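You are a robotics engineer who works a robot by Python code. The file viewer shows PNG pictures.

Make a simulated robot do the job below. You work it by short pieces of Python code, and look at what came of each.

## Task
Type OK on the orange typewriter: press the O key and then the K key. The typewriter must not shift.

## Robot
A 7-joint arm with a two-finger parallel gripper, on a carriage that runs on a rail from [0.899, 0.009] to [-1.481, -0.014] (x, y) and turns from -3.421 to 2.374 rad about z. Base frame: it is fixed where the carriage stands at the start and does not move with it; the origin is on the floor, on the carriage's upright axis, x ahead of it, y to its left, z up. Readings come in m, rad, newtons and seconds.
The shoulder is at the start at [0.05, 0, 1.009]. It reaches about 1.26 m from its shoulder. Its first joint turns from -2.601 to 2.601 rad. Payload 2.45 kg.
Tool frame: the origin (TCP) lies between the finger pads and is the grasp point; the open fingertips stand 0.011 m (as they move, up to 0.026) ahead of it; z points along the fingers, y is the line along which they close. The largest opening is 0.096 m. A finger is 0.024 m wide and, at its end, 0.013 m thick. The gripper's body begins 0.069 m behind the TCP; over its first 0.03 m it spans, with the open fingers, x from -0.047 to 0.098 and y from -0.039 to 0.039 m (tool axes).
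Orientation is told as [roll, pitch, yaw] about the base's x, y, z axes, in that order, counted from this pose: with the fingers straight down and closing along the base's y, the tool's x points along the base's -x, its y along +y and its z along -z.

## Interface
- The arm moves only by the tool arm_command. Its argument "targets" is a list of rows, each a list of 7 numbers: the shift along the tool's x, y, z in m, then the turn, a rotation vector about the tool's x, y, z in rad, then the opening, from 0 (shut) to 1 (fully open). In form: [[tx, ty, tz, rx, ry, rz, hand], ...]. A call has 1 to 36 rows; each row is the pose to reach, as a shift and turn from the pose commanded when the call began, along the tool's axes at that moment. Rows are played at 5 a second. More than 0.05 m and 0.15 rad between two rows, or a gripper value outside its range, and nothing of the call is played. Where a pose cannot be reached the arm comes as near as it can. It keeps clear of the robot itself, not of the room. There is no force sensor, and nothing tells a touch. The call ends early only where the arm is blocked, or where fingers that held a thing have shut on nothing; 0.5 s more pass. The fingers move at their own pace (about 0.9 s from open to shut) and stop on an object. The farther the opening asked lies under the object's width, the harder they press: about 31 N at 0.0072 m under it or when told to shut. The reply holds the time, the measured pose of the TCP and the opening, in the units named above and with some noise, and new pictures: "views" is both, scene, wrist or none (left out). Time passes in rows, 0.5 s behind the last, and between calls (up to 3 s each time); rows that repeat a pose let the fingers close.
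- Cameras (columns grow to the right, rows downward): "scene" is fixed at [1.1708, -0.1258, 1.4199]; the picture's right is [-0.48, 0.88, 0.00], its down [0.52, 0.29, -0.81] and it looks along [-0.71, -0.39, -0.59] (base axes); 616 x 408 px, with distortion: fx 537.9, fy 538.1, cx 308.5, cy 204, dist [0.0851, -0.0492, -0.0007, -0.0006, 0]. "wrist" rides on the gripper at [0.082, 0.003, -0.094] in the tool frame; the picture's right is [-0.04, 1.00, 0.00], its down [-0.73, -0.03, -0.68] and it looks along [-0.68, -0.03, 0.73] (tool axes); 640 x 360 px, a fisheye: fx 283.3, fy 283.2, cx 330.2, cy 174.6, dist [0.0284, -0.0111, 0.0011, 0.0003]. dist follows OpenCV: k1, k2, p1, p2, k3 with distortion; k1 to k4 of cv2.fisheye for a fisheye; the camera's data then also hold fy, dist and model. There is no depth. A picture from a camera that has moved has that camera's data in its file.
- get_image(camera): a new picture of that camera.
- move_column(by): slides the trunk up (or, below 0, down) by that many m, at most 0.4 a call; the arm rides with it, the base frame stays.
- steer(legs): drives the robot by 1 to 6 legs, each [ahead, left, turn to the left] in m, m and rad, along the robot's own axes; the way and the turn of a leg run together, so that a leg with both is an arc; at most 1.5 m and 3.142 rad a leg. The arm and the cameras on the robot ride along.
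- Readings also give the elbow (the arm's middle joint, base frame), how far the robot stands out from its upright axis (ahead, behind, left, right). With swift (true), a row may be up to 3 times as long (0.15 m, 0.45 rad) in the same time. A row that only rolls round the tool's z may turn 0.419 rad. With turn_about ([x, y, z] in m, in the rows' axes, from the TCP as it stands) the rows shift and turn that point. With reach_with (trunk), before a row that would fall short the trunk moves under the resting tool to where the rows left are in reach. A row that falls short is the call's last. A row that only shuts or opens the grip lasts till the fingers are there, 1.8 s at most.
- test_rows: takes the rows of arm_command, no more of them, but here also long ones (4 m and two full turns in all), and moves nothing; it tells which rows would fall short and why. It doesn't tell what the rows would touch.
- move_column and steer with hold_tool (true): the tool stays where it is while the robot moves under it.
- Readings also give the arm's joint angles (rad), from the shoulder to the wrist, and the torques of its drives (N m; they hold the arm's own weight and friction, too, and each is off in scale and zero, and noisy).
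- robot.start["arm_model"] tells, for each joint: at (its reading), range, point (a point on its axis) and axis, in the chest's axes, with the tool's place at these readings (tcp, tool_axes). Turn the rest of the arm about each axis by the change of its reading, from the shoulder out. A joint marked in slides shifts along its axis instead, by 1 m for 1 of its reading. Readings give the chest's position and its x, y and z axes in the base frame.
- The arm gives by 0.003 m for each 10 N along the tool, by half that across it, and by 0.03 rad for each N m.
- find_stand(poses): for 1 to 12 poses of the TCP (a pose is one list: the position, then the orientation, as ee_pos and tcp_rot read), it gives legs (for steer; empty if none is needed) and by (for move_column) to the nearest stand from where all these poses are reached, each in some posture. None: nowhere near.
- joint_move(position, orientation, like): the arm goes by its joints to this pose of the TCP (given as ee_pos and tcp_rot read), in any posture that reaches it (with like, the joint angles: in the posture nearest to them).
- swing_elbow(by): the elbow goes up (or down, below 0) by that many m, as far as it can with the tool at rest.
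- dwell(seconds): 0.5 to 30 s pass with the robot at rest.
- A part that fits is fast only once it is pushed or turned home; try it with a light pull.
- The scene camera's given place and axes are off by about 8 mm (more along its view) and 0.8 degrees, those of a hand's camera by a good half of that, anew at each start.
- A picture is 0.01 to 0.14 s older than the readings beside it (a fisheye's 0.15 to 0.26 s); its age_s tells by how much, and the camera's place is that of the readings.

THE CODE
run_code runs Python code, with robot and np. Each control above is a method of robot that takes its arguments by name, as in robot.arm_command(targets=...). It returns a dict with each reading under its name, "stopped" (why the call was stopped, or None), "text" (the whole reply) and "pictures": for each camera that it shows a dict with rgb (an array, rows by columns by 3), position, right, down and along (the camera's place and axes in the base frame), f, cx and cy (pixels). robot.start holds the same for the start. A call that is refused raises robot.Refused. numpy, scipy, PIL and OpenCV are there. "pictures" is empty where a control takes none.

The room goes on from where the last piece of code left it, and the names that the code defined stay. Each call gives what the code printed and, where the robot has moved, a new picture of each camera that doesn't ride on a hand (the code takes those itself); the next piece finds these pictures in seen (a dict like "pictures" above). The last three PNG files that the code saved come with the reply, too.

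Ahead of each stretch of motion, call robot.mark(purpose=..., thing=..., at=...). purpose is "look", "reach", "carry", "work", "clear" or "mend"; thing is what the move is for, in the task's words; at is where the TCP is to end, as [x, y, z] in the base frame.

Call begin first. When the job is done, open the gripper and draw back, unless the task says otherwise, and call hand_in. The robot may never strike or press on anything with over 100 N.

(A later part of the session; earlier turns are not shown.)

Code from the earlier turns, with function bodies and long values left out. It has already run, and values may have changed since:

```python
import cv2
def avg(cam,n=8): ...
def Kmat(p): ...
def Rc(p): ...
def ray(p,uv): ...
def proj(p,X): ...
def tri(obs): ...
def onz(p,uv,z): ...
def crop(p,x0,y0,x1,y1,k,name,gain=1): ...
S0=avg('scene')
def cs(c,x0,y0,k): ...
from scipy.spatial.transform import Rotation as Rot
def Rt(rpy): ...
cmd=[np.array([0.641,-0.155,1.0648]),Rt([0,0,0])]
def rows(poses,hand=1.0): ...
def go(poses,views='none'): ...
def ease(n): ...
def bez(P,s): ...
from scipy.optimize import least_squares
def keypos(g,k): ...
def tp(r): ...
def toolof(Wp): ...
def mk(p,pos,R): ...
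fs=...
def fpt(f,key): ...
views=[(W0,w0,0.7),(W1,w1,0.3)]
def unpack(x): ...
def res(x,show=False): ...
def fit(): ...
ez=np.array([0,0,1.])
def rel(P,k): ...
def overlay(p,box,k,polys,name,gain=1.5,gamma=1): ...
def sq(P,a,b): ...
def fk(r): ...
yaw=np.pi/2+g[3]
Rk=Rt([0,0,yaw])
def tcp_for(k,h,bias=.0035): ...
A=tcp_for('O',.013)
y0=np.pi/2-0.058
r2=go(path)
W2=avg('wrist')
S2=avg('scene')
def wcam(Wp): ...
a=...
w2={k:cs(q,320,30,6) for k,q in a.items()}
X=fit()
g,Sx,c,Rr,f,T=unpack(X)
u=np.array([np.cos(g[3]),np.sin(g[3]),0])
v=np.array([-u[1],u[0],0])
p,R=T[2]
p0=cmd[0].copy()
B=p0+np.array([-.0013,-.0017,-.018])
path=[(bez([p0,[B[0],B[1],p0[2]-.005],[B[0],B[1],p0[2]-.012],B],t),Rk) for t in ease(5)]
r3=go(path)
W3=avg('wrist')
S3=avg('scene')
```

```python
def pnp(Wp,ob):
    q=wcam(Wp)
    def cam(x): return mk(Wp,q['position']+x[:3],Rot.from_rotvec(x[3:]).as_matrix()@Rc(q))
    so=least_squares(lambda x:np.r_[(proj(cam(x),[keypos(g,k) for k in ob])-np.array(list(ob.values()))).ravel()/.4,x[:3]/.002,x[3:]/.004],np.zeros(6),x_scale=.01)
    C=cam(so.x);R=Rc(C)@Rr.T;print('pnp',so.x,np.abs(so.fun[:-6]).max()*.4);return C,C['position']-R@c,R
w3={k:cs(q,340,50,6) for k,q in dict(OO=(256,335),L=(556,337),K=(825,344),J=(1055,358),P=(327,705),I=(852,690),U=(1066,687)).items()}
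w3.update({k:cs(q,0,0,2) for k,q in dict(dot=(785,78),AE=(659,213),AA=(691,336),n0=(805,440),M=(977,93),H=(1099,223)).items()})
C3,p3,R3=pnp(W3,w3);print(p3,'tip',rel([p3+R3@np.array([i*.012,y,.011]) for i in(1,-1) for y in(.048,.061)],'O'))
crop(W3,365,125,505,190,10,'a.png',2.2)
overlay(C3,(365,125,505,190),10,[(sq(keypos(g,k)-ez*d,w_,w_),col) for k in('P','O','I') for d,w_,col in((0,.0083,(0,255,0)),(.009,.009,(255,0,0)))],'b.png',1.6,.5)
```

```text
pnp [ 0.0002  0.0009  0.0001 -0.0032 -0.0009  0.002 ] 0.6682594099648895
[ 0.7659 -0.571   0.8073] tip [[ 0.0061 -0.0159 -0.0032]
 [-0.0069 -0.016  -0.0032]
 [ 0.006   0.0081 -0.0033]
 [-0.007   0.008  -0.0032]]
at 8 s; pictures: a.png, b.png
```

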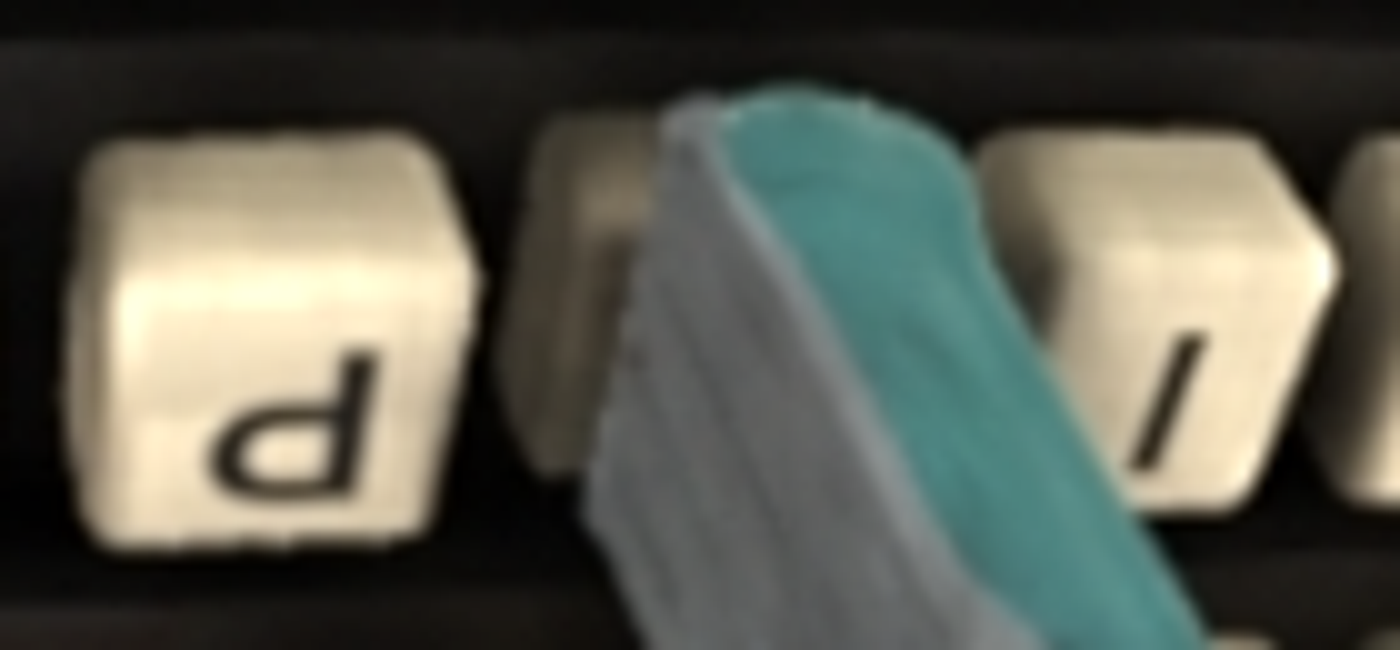

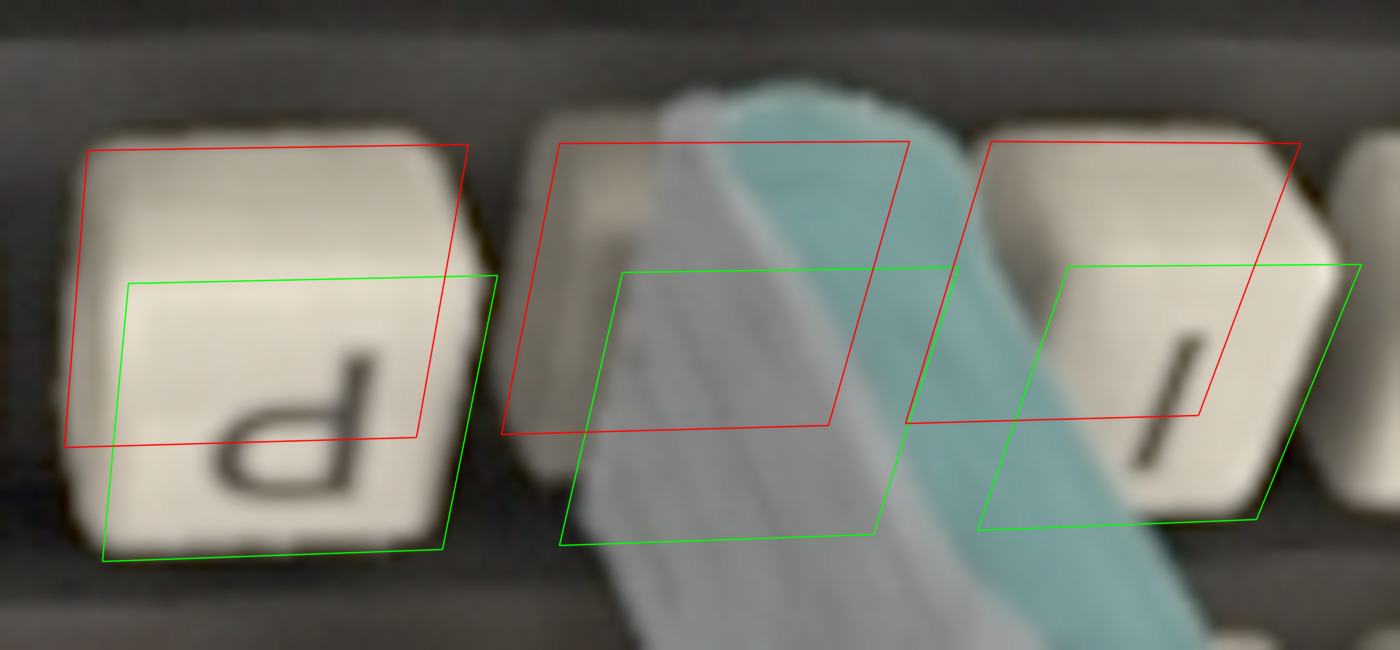

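```python
p0=cmd[0].copy();B2=p0-ez*.0025
robot.mark(purpose='work',thing='O key of the orange typewriter',at=B2.tolist())
r4=go([(B2,Rk)])
W4=avg('wrist');S4=avg('scene')
print(B2,toolof(W4)[0],fk(r4))
crop(W4,340,50,540,220,6,'w1.png',1.7)
crop(W4,365,125,505,190,10,'a.png',2.2)
```

```text
time: 8.5
ee_pos: [0.765, -0.5722, 0.8043]
tcp_rot: [0.004, -0.002, 1.508]
opening: 0.096
joint angles: [0.675, 1.583, 0.229, 0.229, 0.0, -1.587, -2.183]
joint torques: [-2.44, 27.73, -2.38, -0.36, -0.3, 0.18, 0.0]
elbow: [0.6893, -0.5109, 1.0188]
joints allow a turn about the tool's z of: [5.061, -0.698]
trunk travel left (down, up): [-0.514, 0.196]
robot x, y, heading: [0.0, -0.0029, 0.001]
stands out: [1.11, 1.692, 0.249, 0.681]
chest position: [-0.0005, 0.0003, 1.01]
chest axes: [[1.0, 0.0, 0.0003], [0.0, 1.0, -0.0002], [-0.0003, 0.0002, 1.0]]
[ 0.7654 -0.5731  0.802 ] [ 0.7663 -0.5717  0.8056] [ 0.7654 -0.5726  0.8046]
at 8 s; pictures: scene, w1.png, a.png
```

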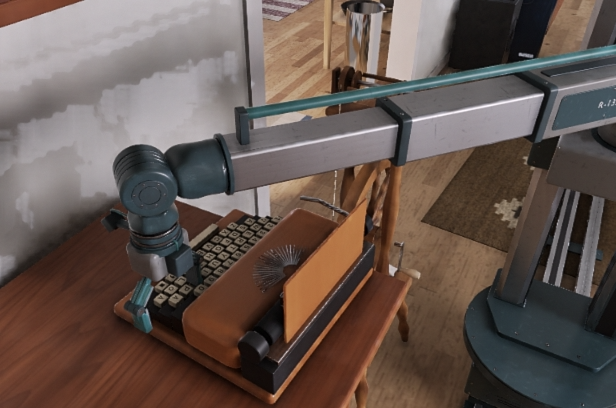

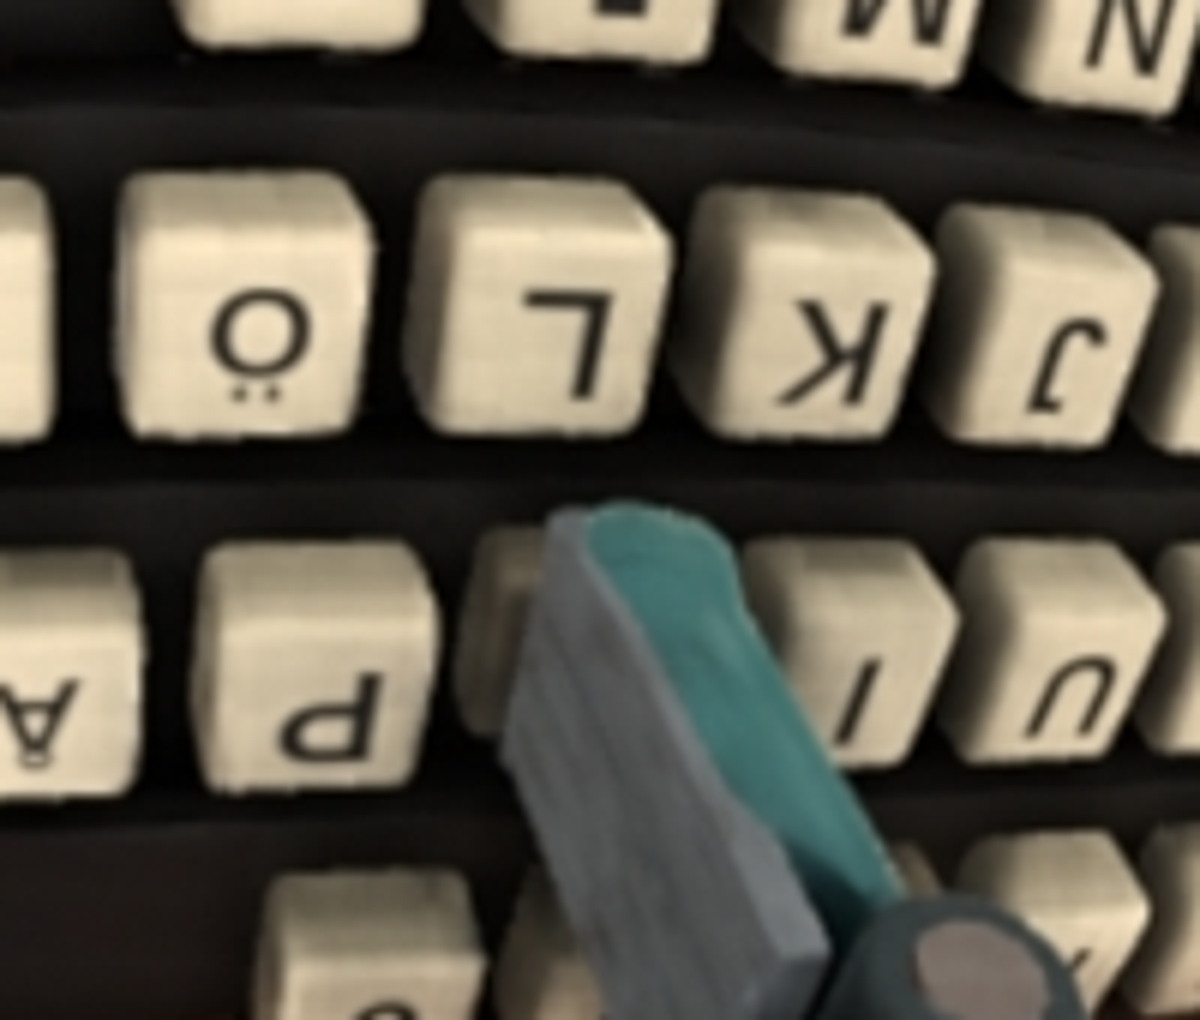

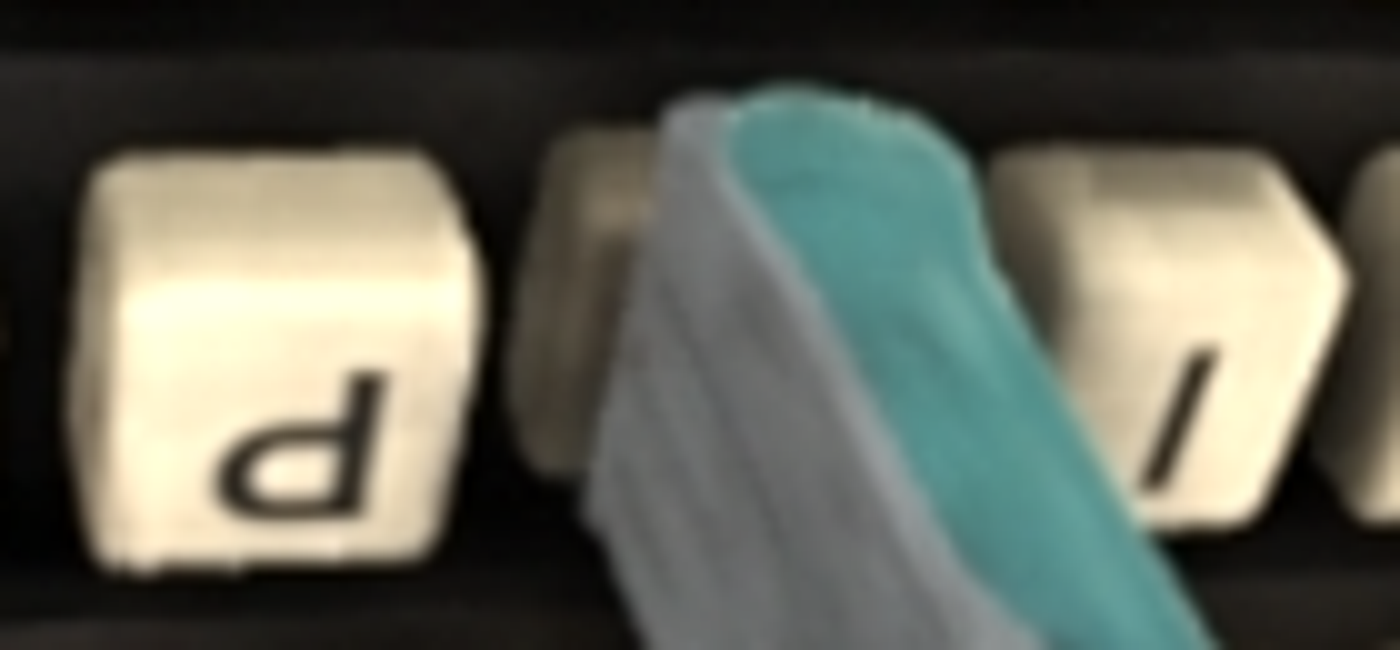

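```python
p0=cmd[0].copy();B3=p0-ez*.0035
robot.mark(purpose='work',thing='O key of the orange typewriter',at=B3.tolist())
r5=go([(p0-ez*.0028,Rk),(B3,Rk)])
W5=avg('wrist');S5=avg('scene')
print(B3,toolof(W5)[0],fk(r5))
crop(W5,340,50,540,220,6,'w1.png',1.7)
crop(W5,365,125,505,190,10,'a.png',2.2)
```

```text
time: 9.0
ee_pos: [0.7657, -0.5726, 0.8027]
tcp_rot: [0.008, -0.003, 1.508]
opening: 0.0965
joint angles: [0.675, 1.581, 0.229, 0.229, -0.003, -1.592, -2.182]
joint torques: [-2.53, 24.16, 1.5, 2.48, -0.09, 0.92, -0.04]
elbow: [0.6909, -0.509, 1.0173]
joints allow a turn about the tool's z of: [5.061, -0.698]
trunk travel left (down, up): [-0.514, 0.196]
robot x, y, heading: [0.0, -0.0029, 0.001]
stands out: [1.11, 1.692, 0.25, 0.681]
chest position: [-0.0012, 0.0013, 1.0085]
chest axes: [[1.0, 0.0, 0.0007], [0.0, 1.0, -0.0005], [-0.0007, 0.0005, 1.0]]
[ 0.7654 -0.5731  0.7985] [ 0.7651 -0.5723  0.8036] [ 0.7631 -0.5712  0.8013]
at 9 s; pictures: scene, w1.png, a.png
```

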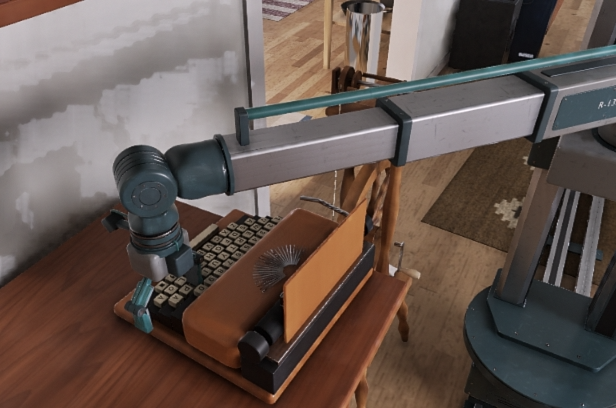

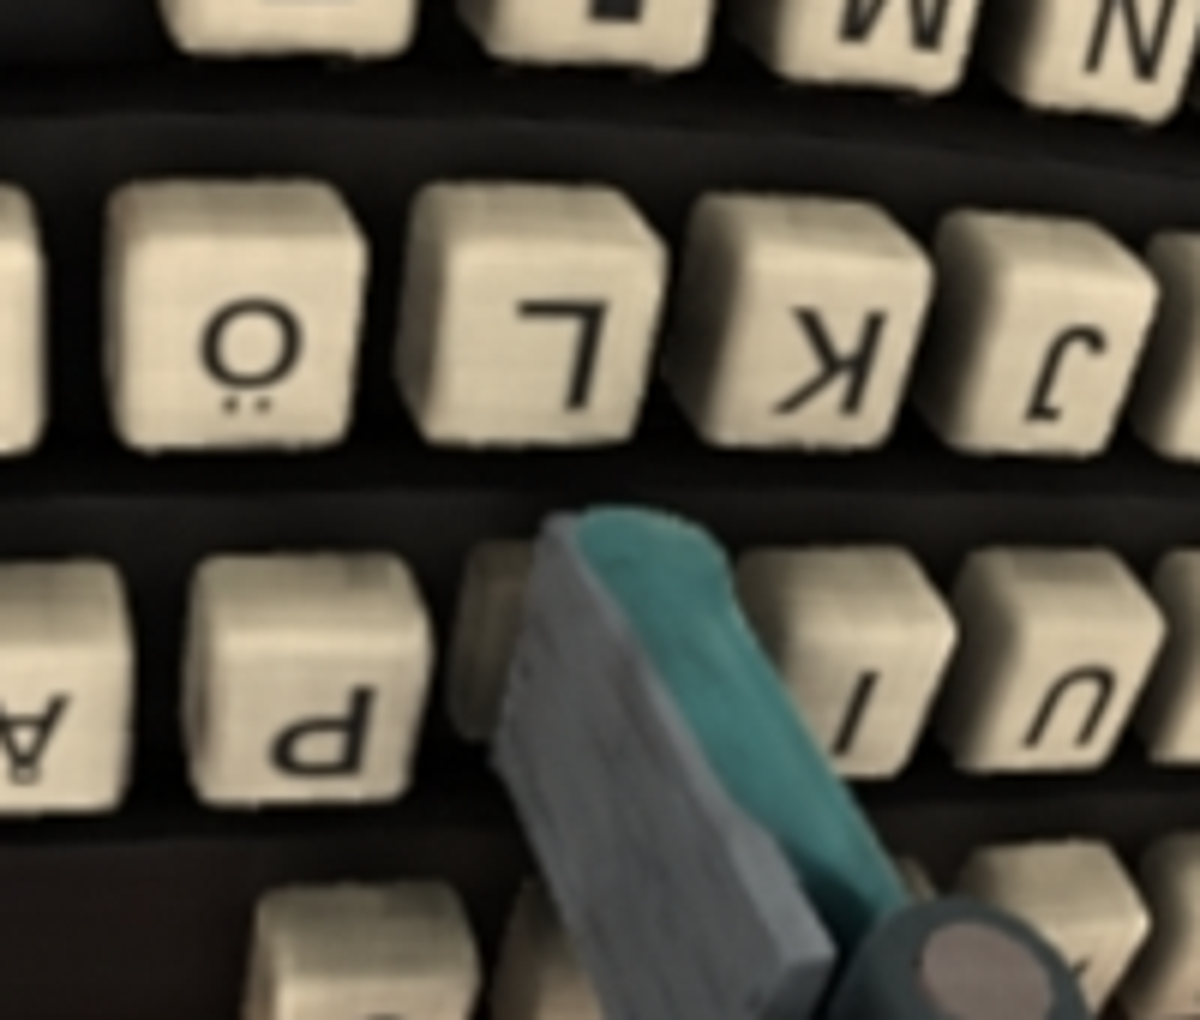

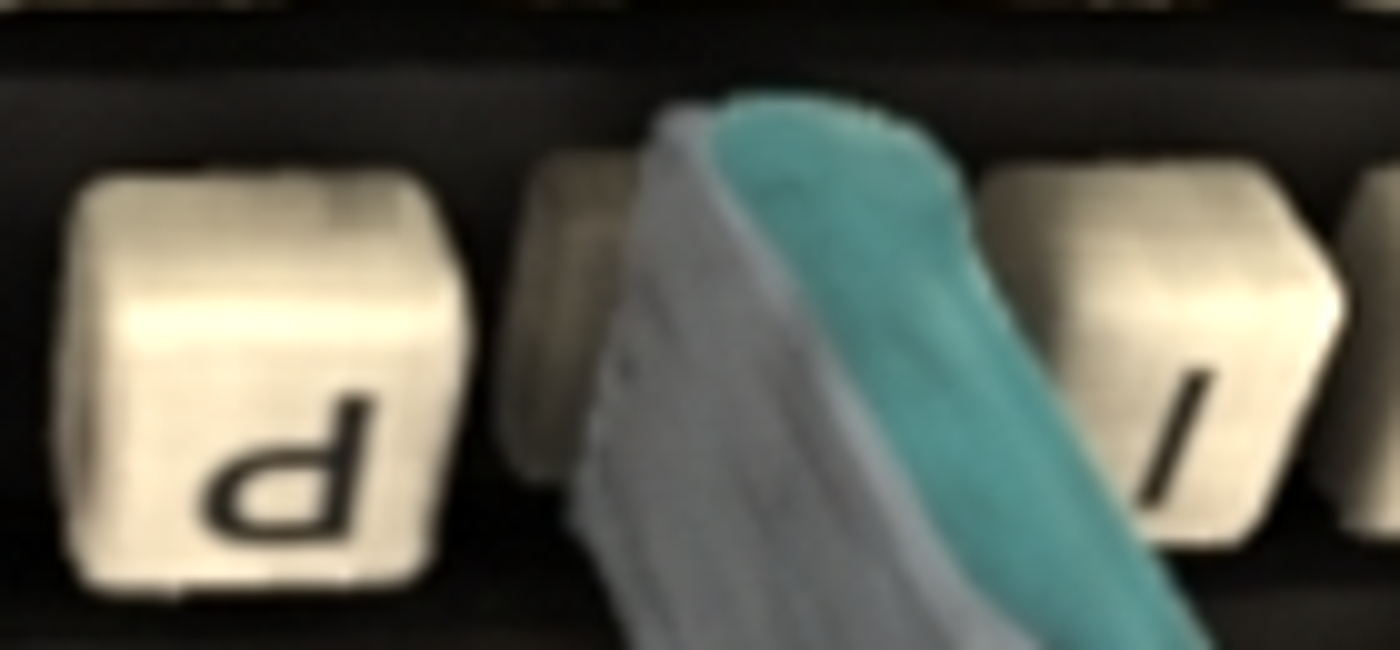

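```python
p0=cmd[0].copy();dK=keypos(g,'K')-keypos(g,'O');dK[2]=-.01
AK=B+dK+ez*.018;print(dK,AK)
path=[(bez([p0,p0+ez*.04,[p0[0],p0[1],.835],[AK[0],AK[1],.835],AK+ez*.018,AK],t),Rk) for t in ease(9)]
for p,R in path: print(rel([p+R@np.array([0,.0545,.011])],'O'))
robot.mark(purpose='reach',thing='K key of the orange typewriter',at=AK.tolist())
r6=go(path)
W6=avg('wrist');S6=avg('scene')
print(AK,toolof(W6)[0],fk(r6))
crop(W6,320,50,520,220,6,'w1.png',1.6)
crop(W6,0,0,640,360,2,'w.png',1.4)
crop(S6,120,220,240,350,8,'s1.png',1.6)
```

```text
[-0.0181 -0.0252 -0.01  ] [ 0.7473 -0.5983  0.8125]
[[-0.0009 -0.0059 -0.0057]]
[[-0.0011 -0.0063  0.0071]]
[[-0.0027 -0.0089  0.0176]]
[[-0.0066 -0.015   0.0221]]
[[-0.0116 -0.0231  0.0217]]
[[-0.0154 -0.0292  0.0177]]
[[-0.017  -0.0318  0.0113]]
[[-0.0173 -0.0322  0.0049]]
[[-0.0173 -0.0322  0.0019]]
time: 11.2
ee_pos: [0.7475, -0.5988, 0.8117]
tcp_rot: [-0.001, -0.003, 1.508]
opening: 0.0959
joint angles: [0.71, 1.592, 0.23, 0.23, 0.003, -1.592, -2.218]
joint torques: [-1.97, 30.87, -1.41, -0.35, -0.34, 0.08, -0.01]
elbow: [0.6727, -0.5326, 1.0269]
joints allow a turn about the tool's z of: [5.236, -0.698]
trunk travel left (down, up): [-0.514, 0.196]
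robot x, y, heading: [0.0, -0.0029, 0.001]
stands out: [1.11, 1.692, 0.249, 0.707]
chest position: [0.0004, -0.0002, 1.0096]
chest axes: [[1.0, 0.0, 0.0], [0.0, 1.0, 0.0], [0.0, 0.0, 1.0]]
[ 0.7473 -0.5983  0.8125] [ 0.7486 -0.5971  0.812 ] [ 0.7483 -0.5991  0.8125]
at 11 s; pictures: scene, w1.png, w.png, s1.png
```

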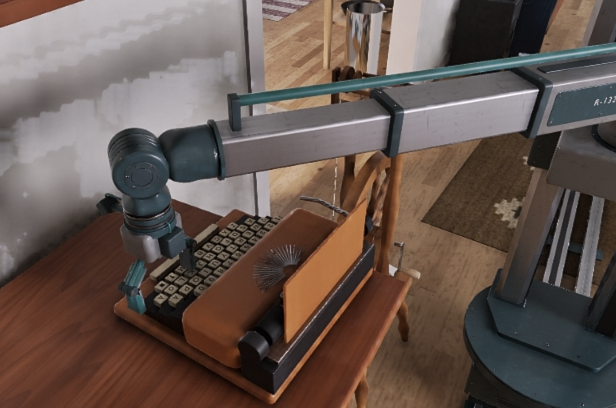

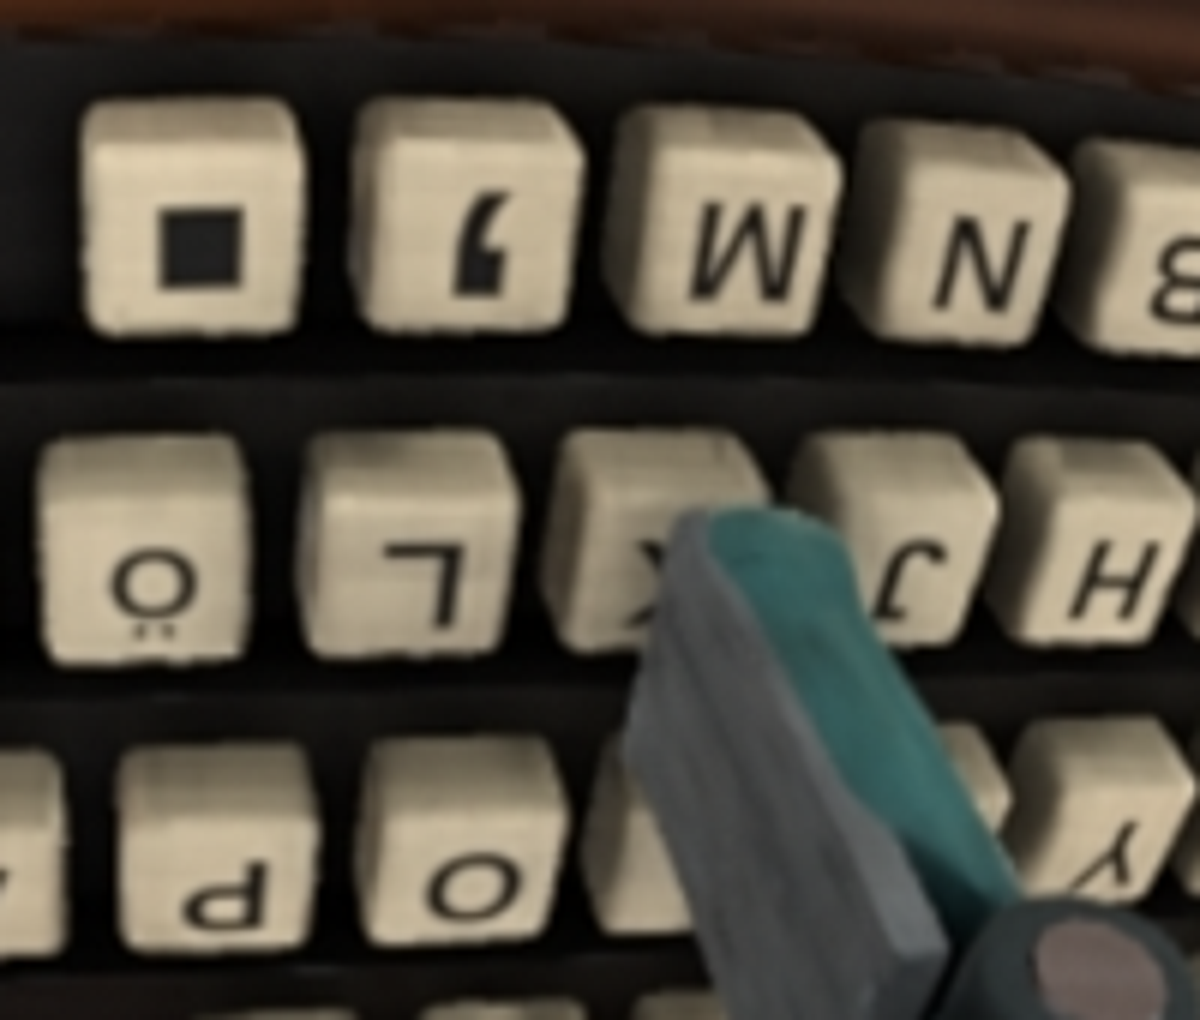

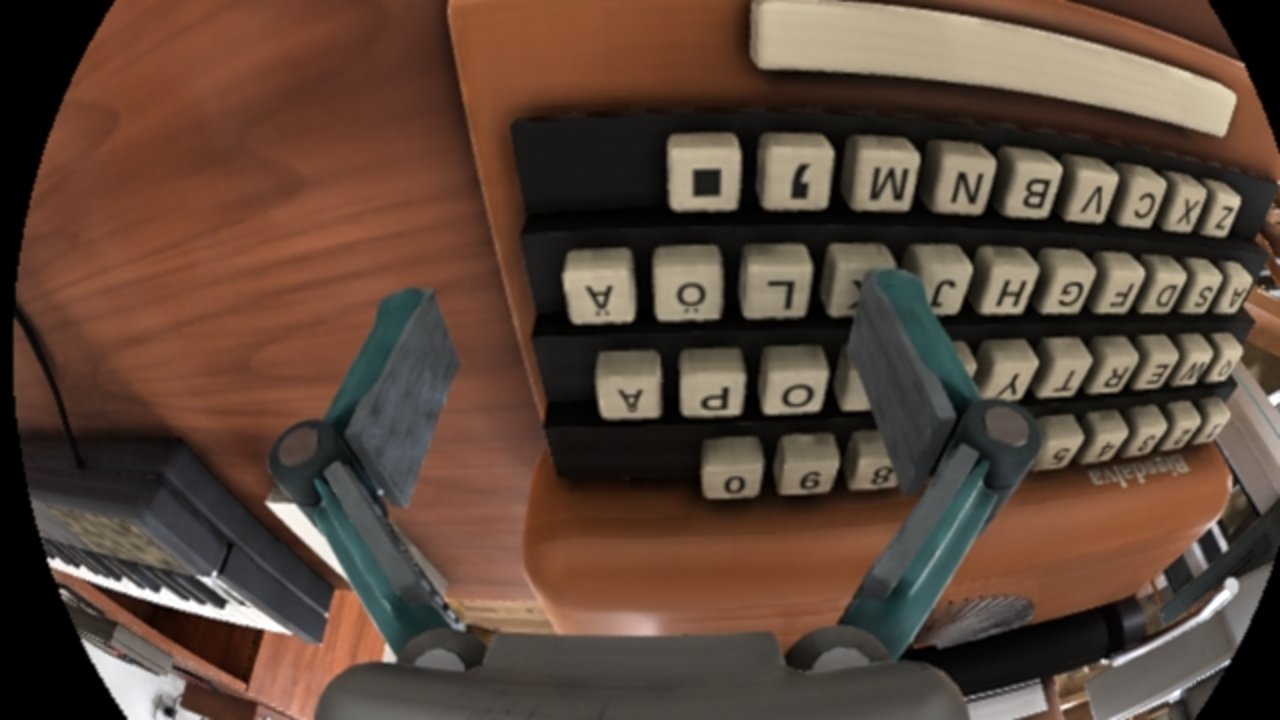

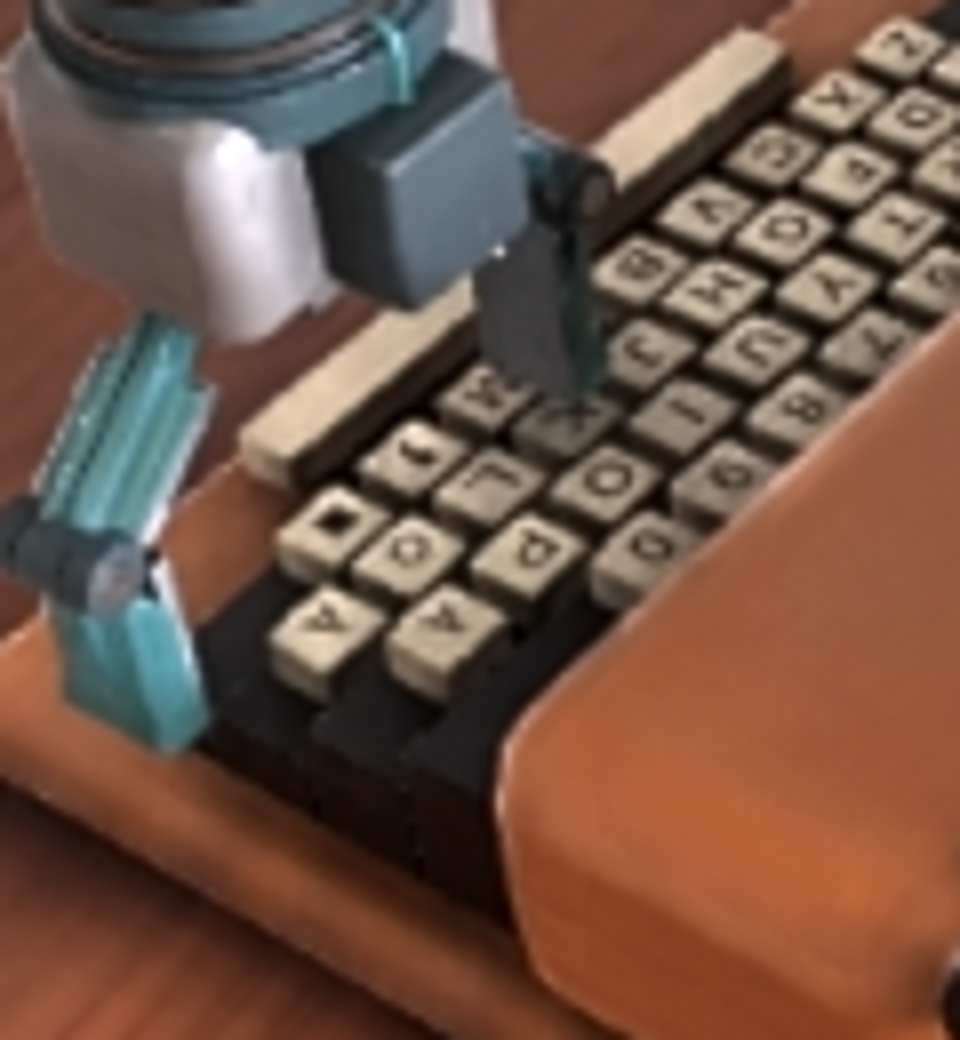

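```python
w6={k:cs(q,320,50,6) for k,q in dict(dot=(201,249),M=(748,252),N=(981,263),OO=(154,592),L=(420,585),H=(1113,580),P=(226,896),O=(473,887)).items()}
w6.update({k:cs(q,0,0,2) for k,q in dict(AE=(600,299),AA=(631,400),n0=(734,485),n9=(810,481)).items()})
C6,p6,R6=pnp(W6,w6);e=rel([p6+R6@np.array([0,.0545,.011])],'K')[0];print('tip rel K',e)
assert abs(e[0])<.003 and -.007<e[1]<-.001
p0=cmd[0].copy();BK=p0-ez*.024-u*e[0]+v*(-.0038-e[1])
path=[(bez([p0,[BK[0],BK[1],p0[2]-.008],[BK[0],BK[1],p0[2]-.018],BK],t),Rk) for t in ease(6)]
robot.mark(purpose='work',thing='K key of the orange typewriter',at=BK.tolist())
r7=go(path)
W7=avg('wrist');S7=avg('scene')
print(BK,toolof(W7)[0],fk(r7))
crop(W7,340,50,540,220,6,'w1.png',1.7)
crop(W7,365,125,505,190,10,'a.png',2.2)
```

```text
pnp [ 0.0005  0.001   0.0016 -0.0055  0.0007  0.005 ] 0.719437640285463
tip rel K [ 0.0003 -0.0044  0.0122]
time: 12.8
ee_pos: [0.745, -0.5983, 0.7924]
tcp_rot: [0.012, -0.001, 1.508]
opening: 0.0962
joint angles: [0.709, 1.569, 0.23, 0.23, -0.005, -1.58, -2.217]
joint torques: [-4.35, 23.38, 0.06, 0.72, 0.26, 0.85, 0.12]
elbow: [0.6706, -0.535, 1.009]
joints allow a turn about the tool's z of: [5.236, -0.698]
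trunk travel left (down, up): [-0.514, 0.196]
robot x, y, heading: [0.0, -0.0029, 0.001]
stands out: [1.11, 1.692, 0.25, 0.706]
chest position: [-0.0007, 0.0002, 1.0088]
chest axes: [[1.0, -0.0002, 0.0007], [0.0002, 1.0, -0.0005], [-0.0007, 0.0005, 1.0]]
[ 0.747  -0.5977  0.7885] [ 0.7455 -0.5963  0.7944] [ 0.745  -0.5979  0.7905]
at 13 s; pictures: scene, w1.png, a.png
```

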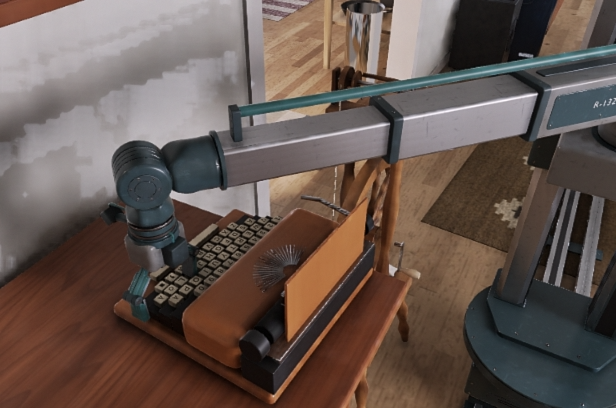

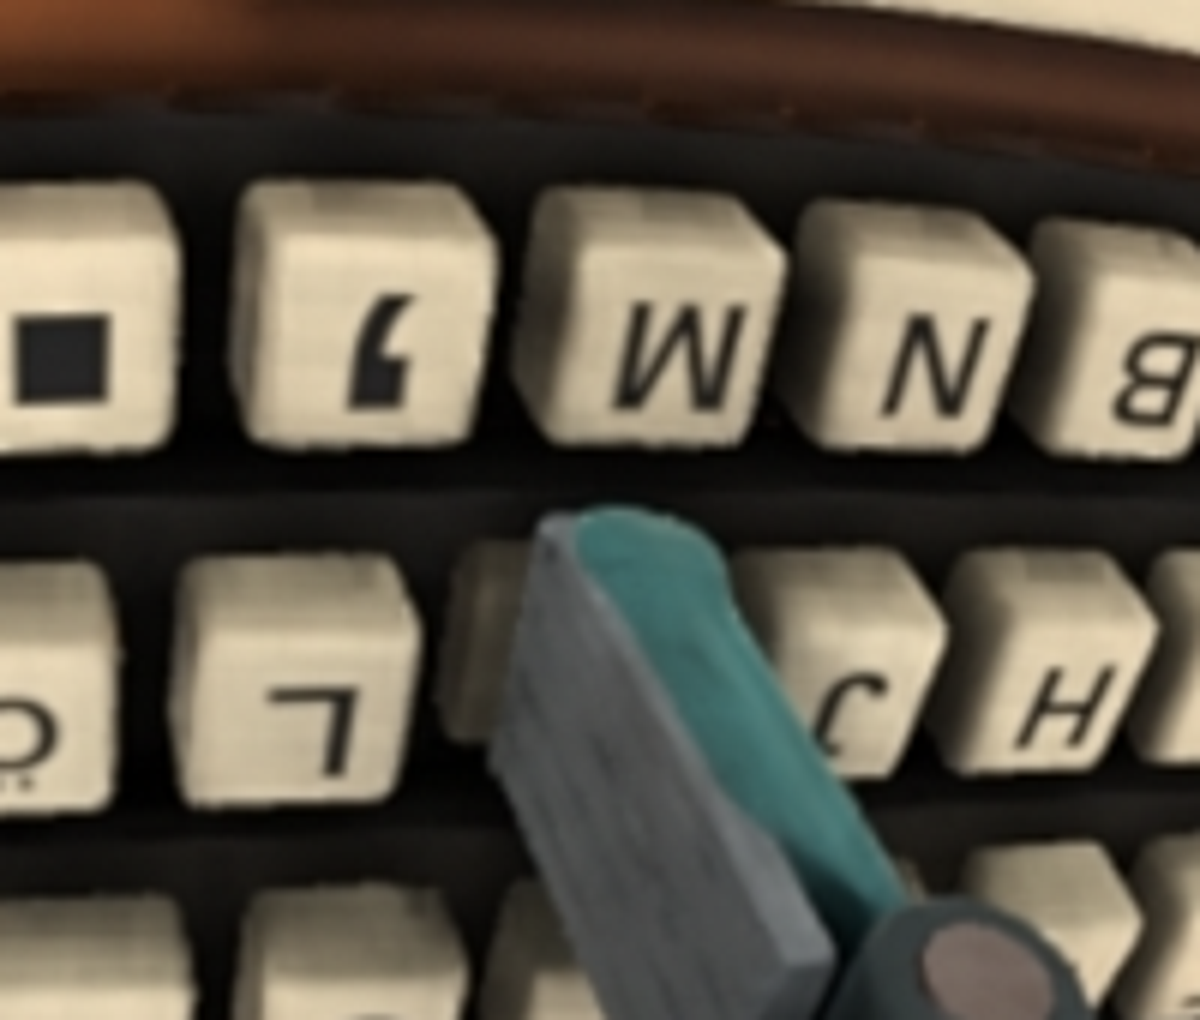

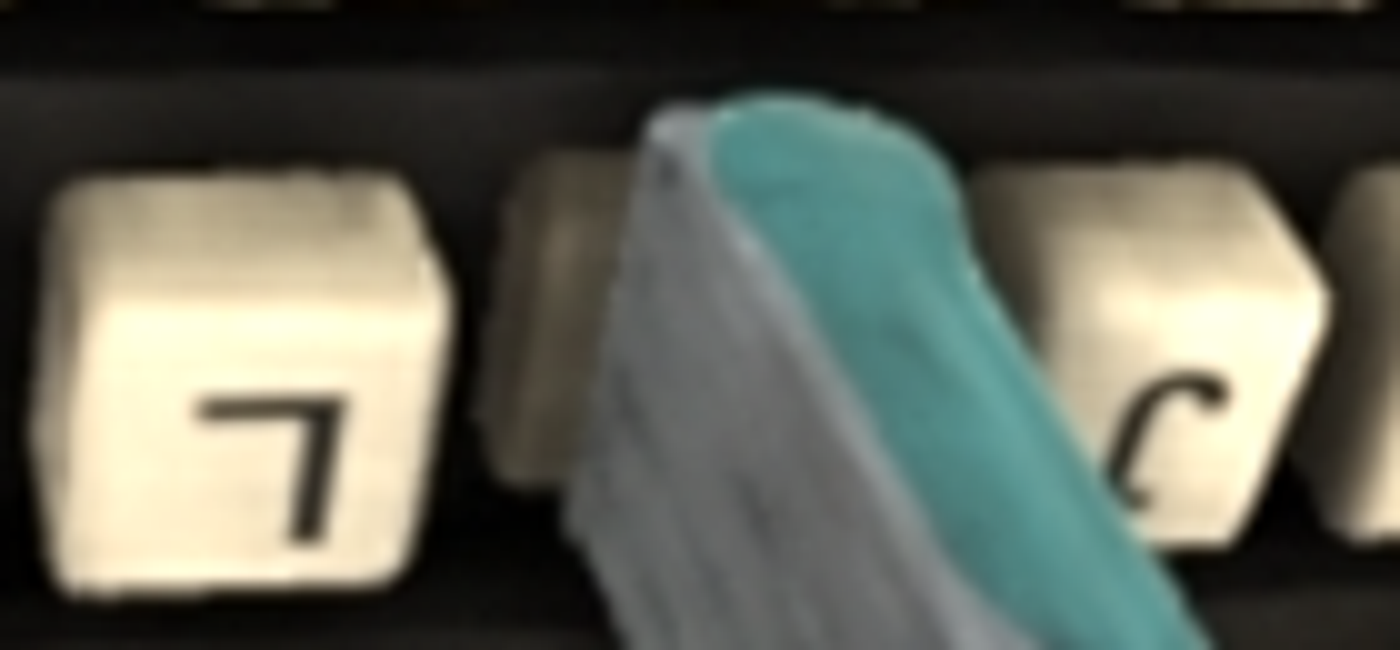

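```python
p0=cmd[0].copy();E=np.array([p0[0],p0[1],.945])
robot.mark(purpose='clear',thing='orange typewriter',at=E.tolist())
r8=go([(p0+(E-p0)*t,Rk) for t in ease(8)])
W8=avg('wrist');S8=avg('scene')
def shift(A_,B_,box):
    x0,y0,x1,y1=box
    a_=A_['rgb'][y0:y1,x0:x1].mean(2).astype(np.float32);b_=B_['rgb'].mean(2).astype(np.float32)
    M=np.array([[1,0,x0],[0,1,y0]],np.float32)
    cc,M=cv2.findTransformECC(a_,b_,M,cv2.MOTION_TRANSLATION,(3,100,1e-6),None,1);return (M[:,2]-[x0,y0]).round(2)
print('keys',shift(S0,S8,(185,235,240,290)),'base',shift(S0,S8,(255,385,295,406)))
for n,Sn in(('hover',S2),('O1',S3),('O2',S4),('O3',S5),('up',S6),('K',S7),('end',S8)): print(n,'carriage lever',shift(S0,Sn,(296,193,325,206)))
crop(W8,0,0,640,360,2,'w.png',1.4);crop(S0,100,170,420,408,3,'s0.png',1.4);crop(S8,100,170,420,408,3,'s8.png',1.4)
```

```text
time: 14.8
ee_pos: [0.7471, -0.597, 0.9435]
tcp_rot: [-0.002, -0.002, 1.508]
opening: 0.096
joint angles: [0.709, 1.735, 0.236, 0.236, 0.003, -1.735, -2.217]
joint torques: [-1.99, 32.09, 5.03, 3.96, -0.4, -0.04, 0.07]
elbow: [0.6728, -0.532, 1.1443]
joints allow a turn about the tool's z of: [5.236, -0.698]
trunk travel left (down, up): [-0.514, 0.196]
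robot x, y, heading: [0.0, -0.0029, 0.001]
stands out: [1.11, 1.692, 0.249, 0.705]
chest position: [0.0007, 0.0004, 1.009]
chest axes: [[1.0, 0.0, 0.0], [0.0, 1.0, 0.0], [0.0, 0.0, 1.0]]
keys [-0.    0.01] base [-0.  0.]
hover carriage lever [-0.07 -0.27]
O1 carriage lever [ 0.9  -1.02]
O2 carriage lever [ 0.87 -1.05]
O3 carriage lever [ 0.89 -1.02]
up carriage lever [ 0.94 -0.94]
Traceback (most recent call last):
  File "code18", line 12, in <module>
    for n,Sn in(('hover',S2),('O1',S3),('O2',S4),('O3',S5),('up',S6),('K',S7),('end',S8)): print(n,'carriage lever',shift(S0,Sn,(296,193,325,206)))
                                                                                                                    ~~~~~^^^^^^^^^^^^^^^^^^^^^^^^^
  File "code18", line 10, in shift
    cc,M=cv2.findTransformECC(a_,b_,M,cv2.MOTION_TRANSLATION,(3,100,1e-6),None,1);return (M[:,2]-[x0,y0]).round(2)
         ~~~~~~~~~~~~~~~~~~~~^^^^^^^^^^^^^^^^^^^^^^^^^^^^^^^^^^^^^^^^^^^^^^^^^^^^
cv2.error: OpenCV(4.12.0) /io/opencv/modules/video/src/ecc.cpp:589: error: (-7:Iterations do not converge) The algorithm stopped before its convergence. The correlation is going to be minimized. Images may be uncorrelated or non-overlapped in function 'findTransformECC'
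at 15 s; pictures: scene
```

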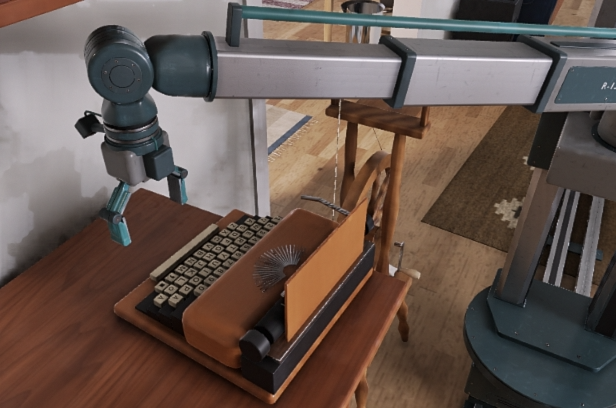

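```python
for n,Sn in(('hover',S2),('O1',S3),('O2',S4),('O3',S5),('up',S6),('K',S7),('end',S8)):
    try: print(n,'paper rest',shift(S0,Sn,(275,322,300,348)))
    except Exception as ex: print(n,'no match')
crop(W8,0,0,640,360,2,'w.png',1.4);crop(S0,100,170,420,408,3,'s0.png',1.4);crop(S8,100,170,420,408,3,'s8.png',1.4)
```

```text
hover paper rest [-0.02  0.  ]
O1 paper rest [ 0.78 -0.99]
O2 paper rest [ 0.79 -1.  ]
O3 paper rest [ 0.79 -0.99]
up paper rest [ 0.8 -1. ]
K paper rest [ 2.34 -2.82]
end paper rest [ 2.31 -2.81]
at 15 s; pictures: w.png, s0.png, s8.png
```

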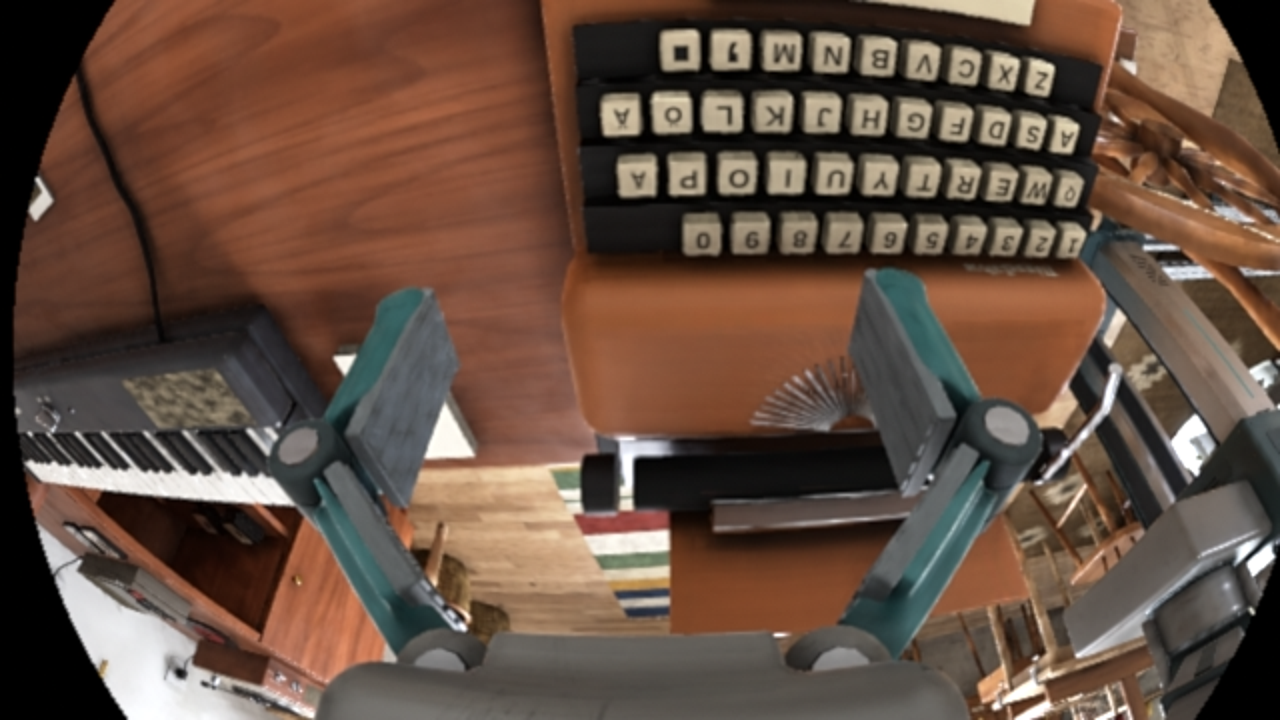

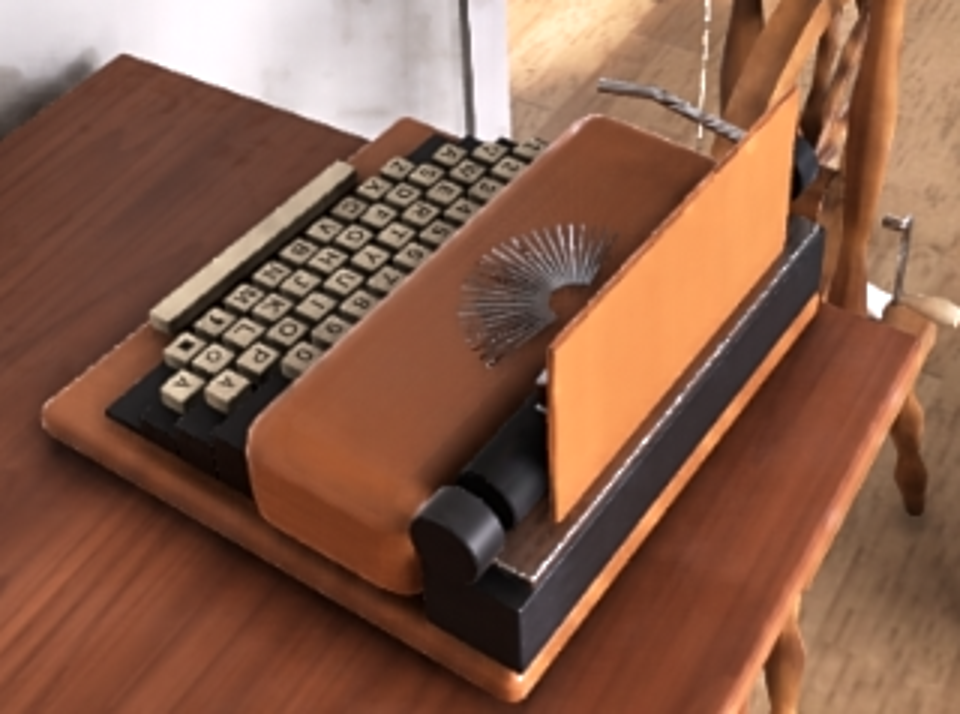

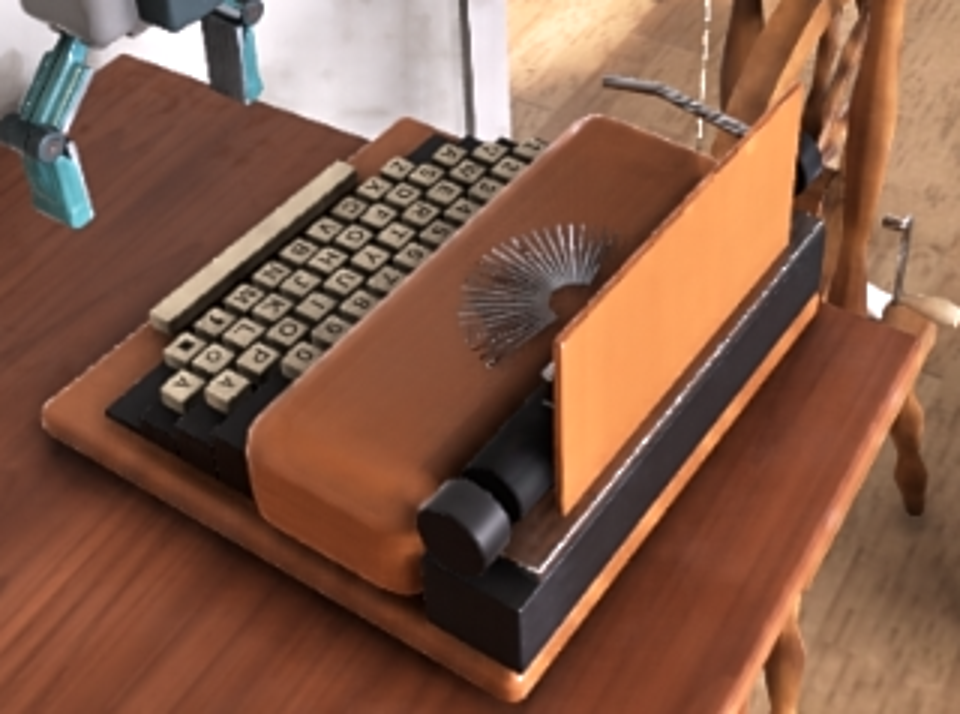

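```python
from scipy.ndimage import shift as ndshift, gaussian_filter as gf
def slide(Sn,box,z):
    x0,y0,x1,y1=box;P=onz(Sx,[((x0+x1)/2,(y0+y1)/2)],z)[0];d=(proj(Sx,P-u*.001)-proj(Sx,P))[0]
    A_=gf(S2['rgb'].mean(2),.8);B_=gf(Sn['rgb'].mean(2),.8)[y0:y1,x0:x1]
    ms=np.arange(0,10,.1);sc_=[np.corrcoef(ndshift(A_[y0-10:y1+10,x0-10:x1+10],(d[1]*m,d[0]*m),order=1)[10:-10,10:-10].ravel(),B_.ravel())[0,1] for m in ms]
    return round(float(ms[np.argmax(sc_)]),1)
for n,b_,z in[('knob',(236,330,268,358),.85),('rest low',(279,325,295,347),.84),('rest top',(279,280,292,300),.92),('lever',(297,194,322,205),.87),('far',(357,198,370,215),.92)]:
    print(n,slide(S6,b_,z),slide(S8,b_,z))
```

```text
knob 2.5 4.9
rest low 1.8 5.4
rest top 1.6 4.8
lever 2.3 4.4
far 0.9 1.7
at 15 s; pictures: none, as the robot has not moved
```

Request:
hand_in()

```text
Handed in.
```

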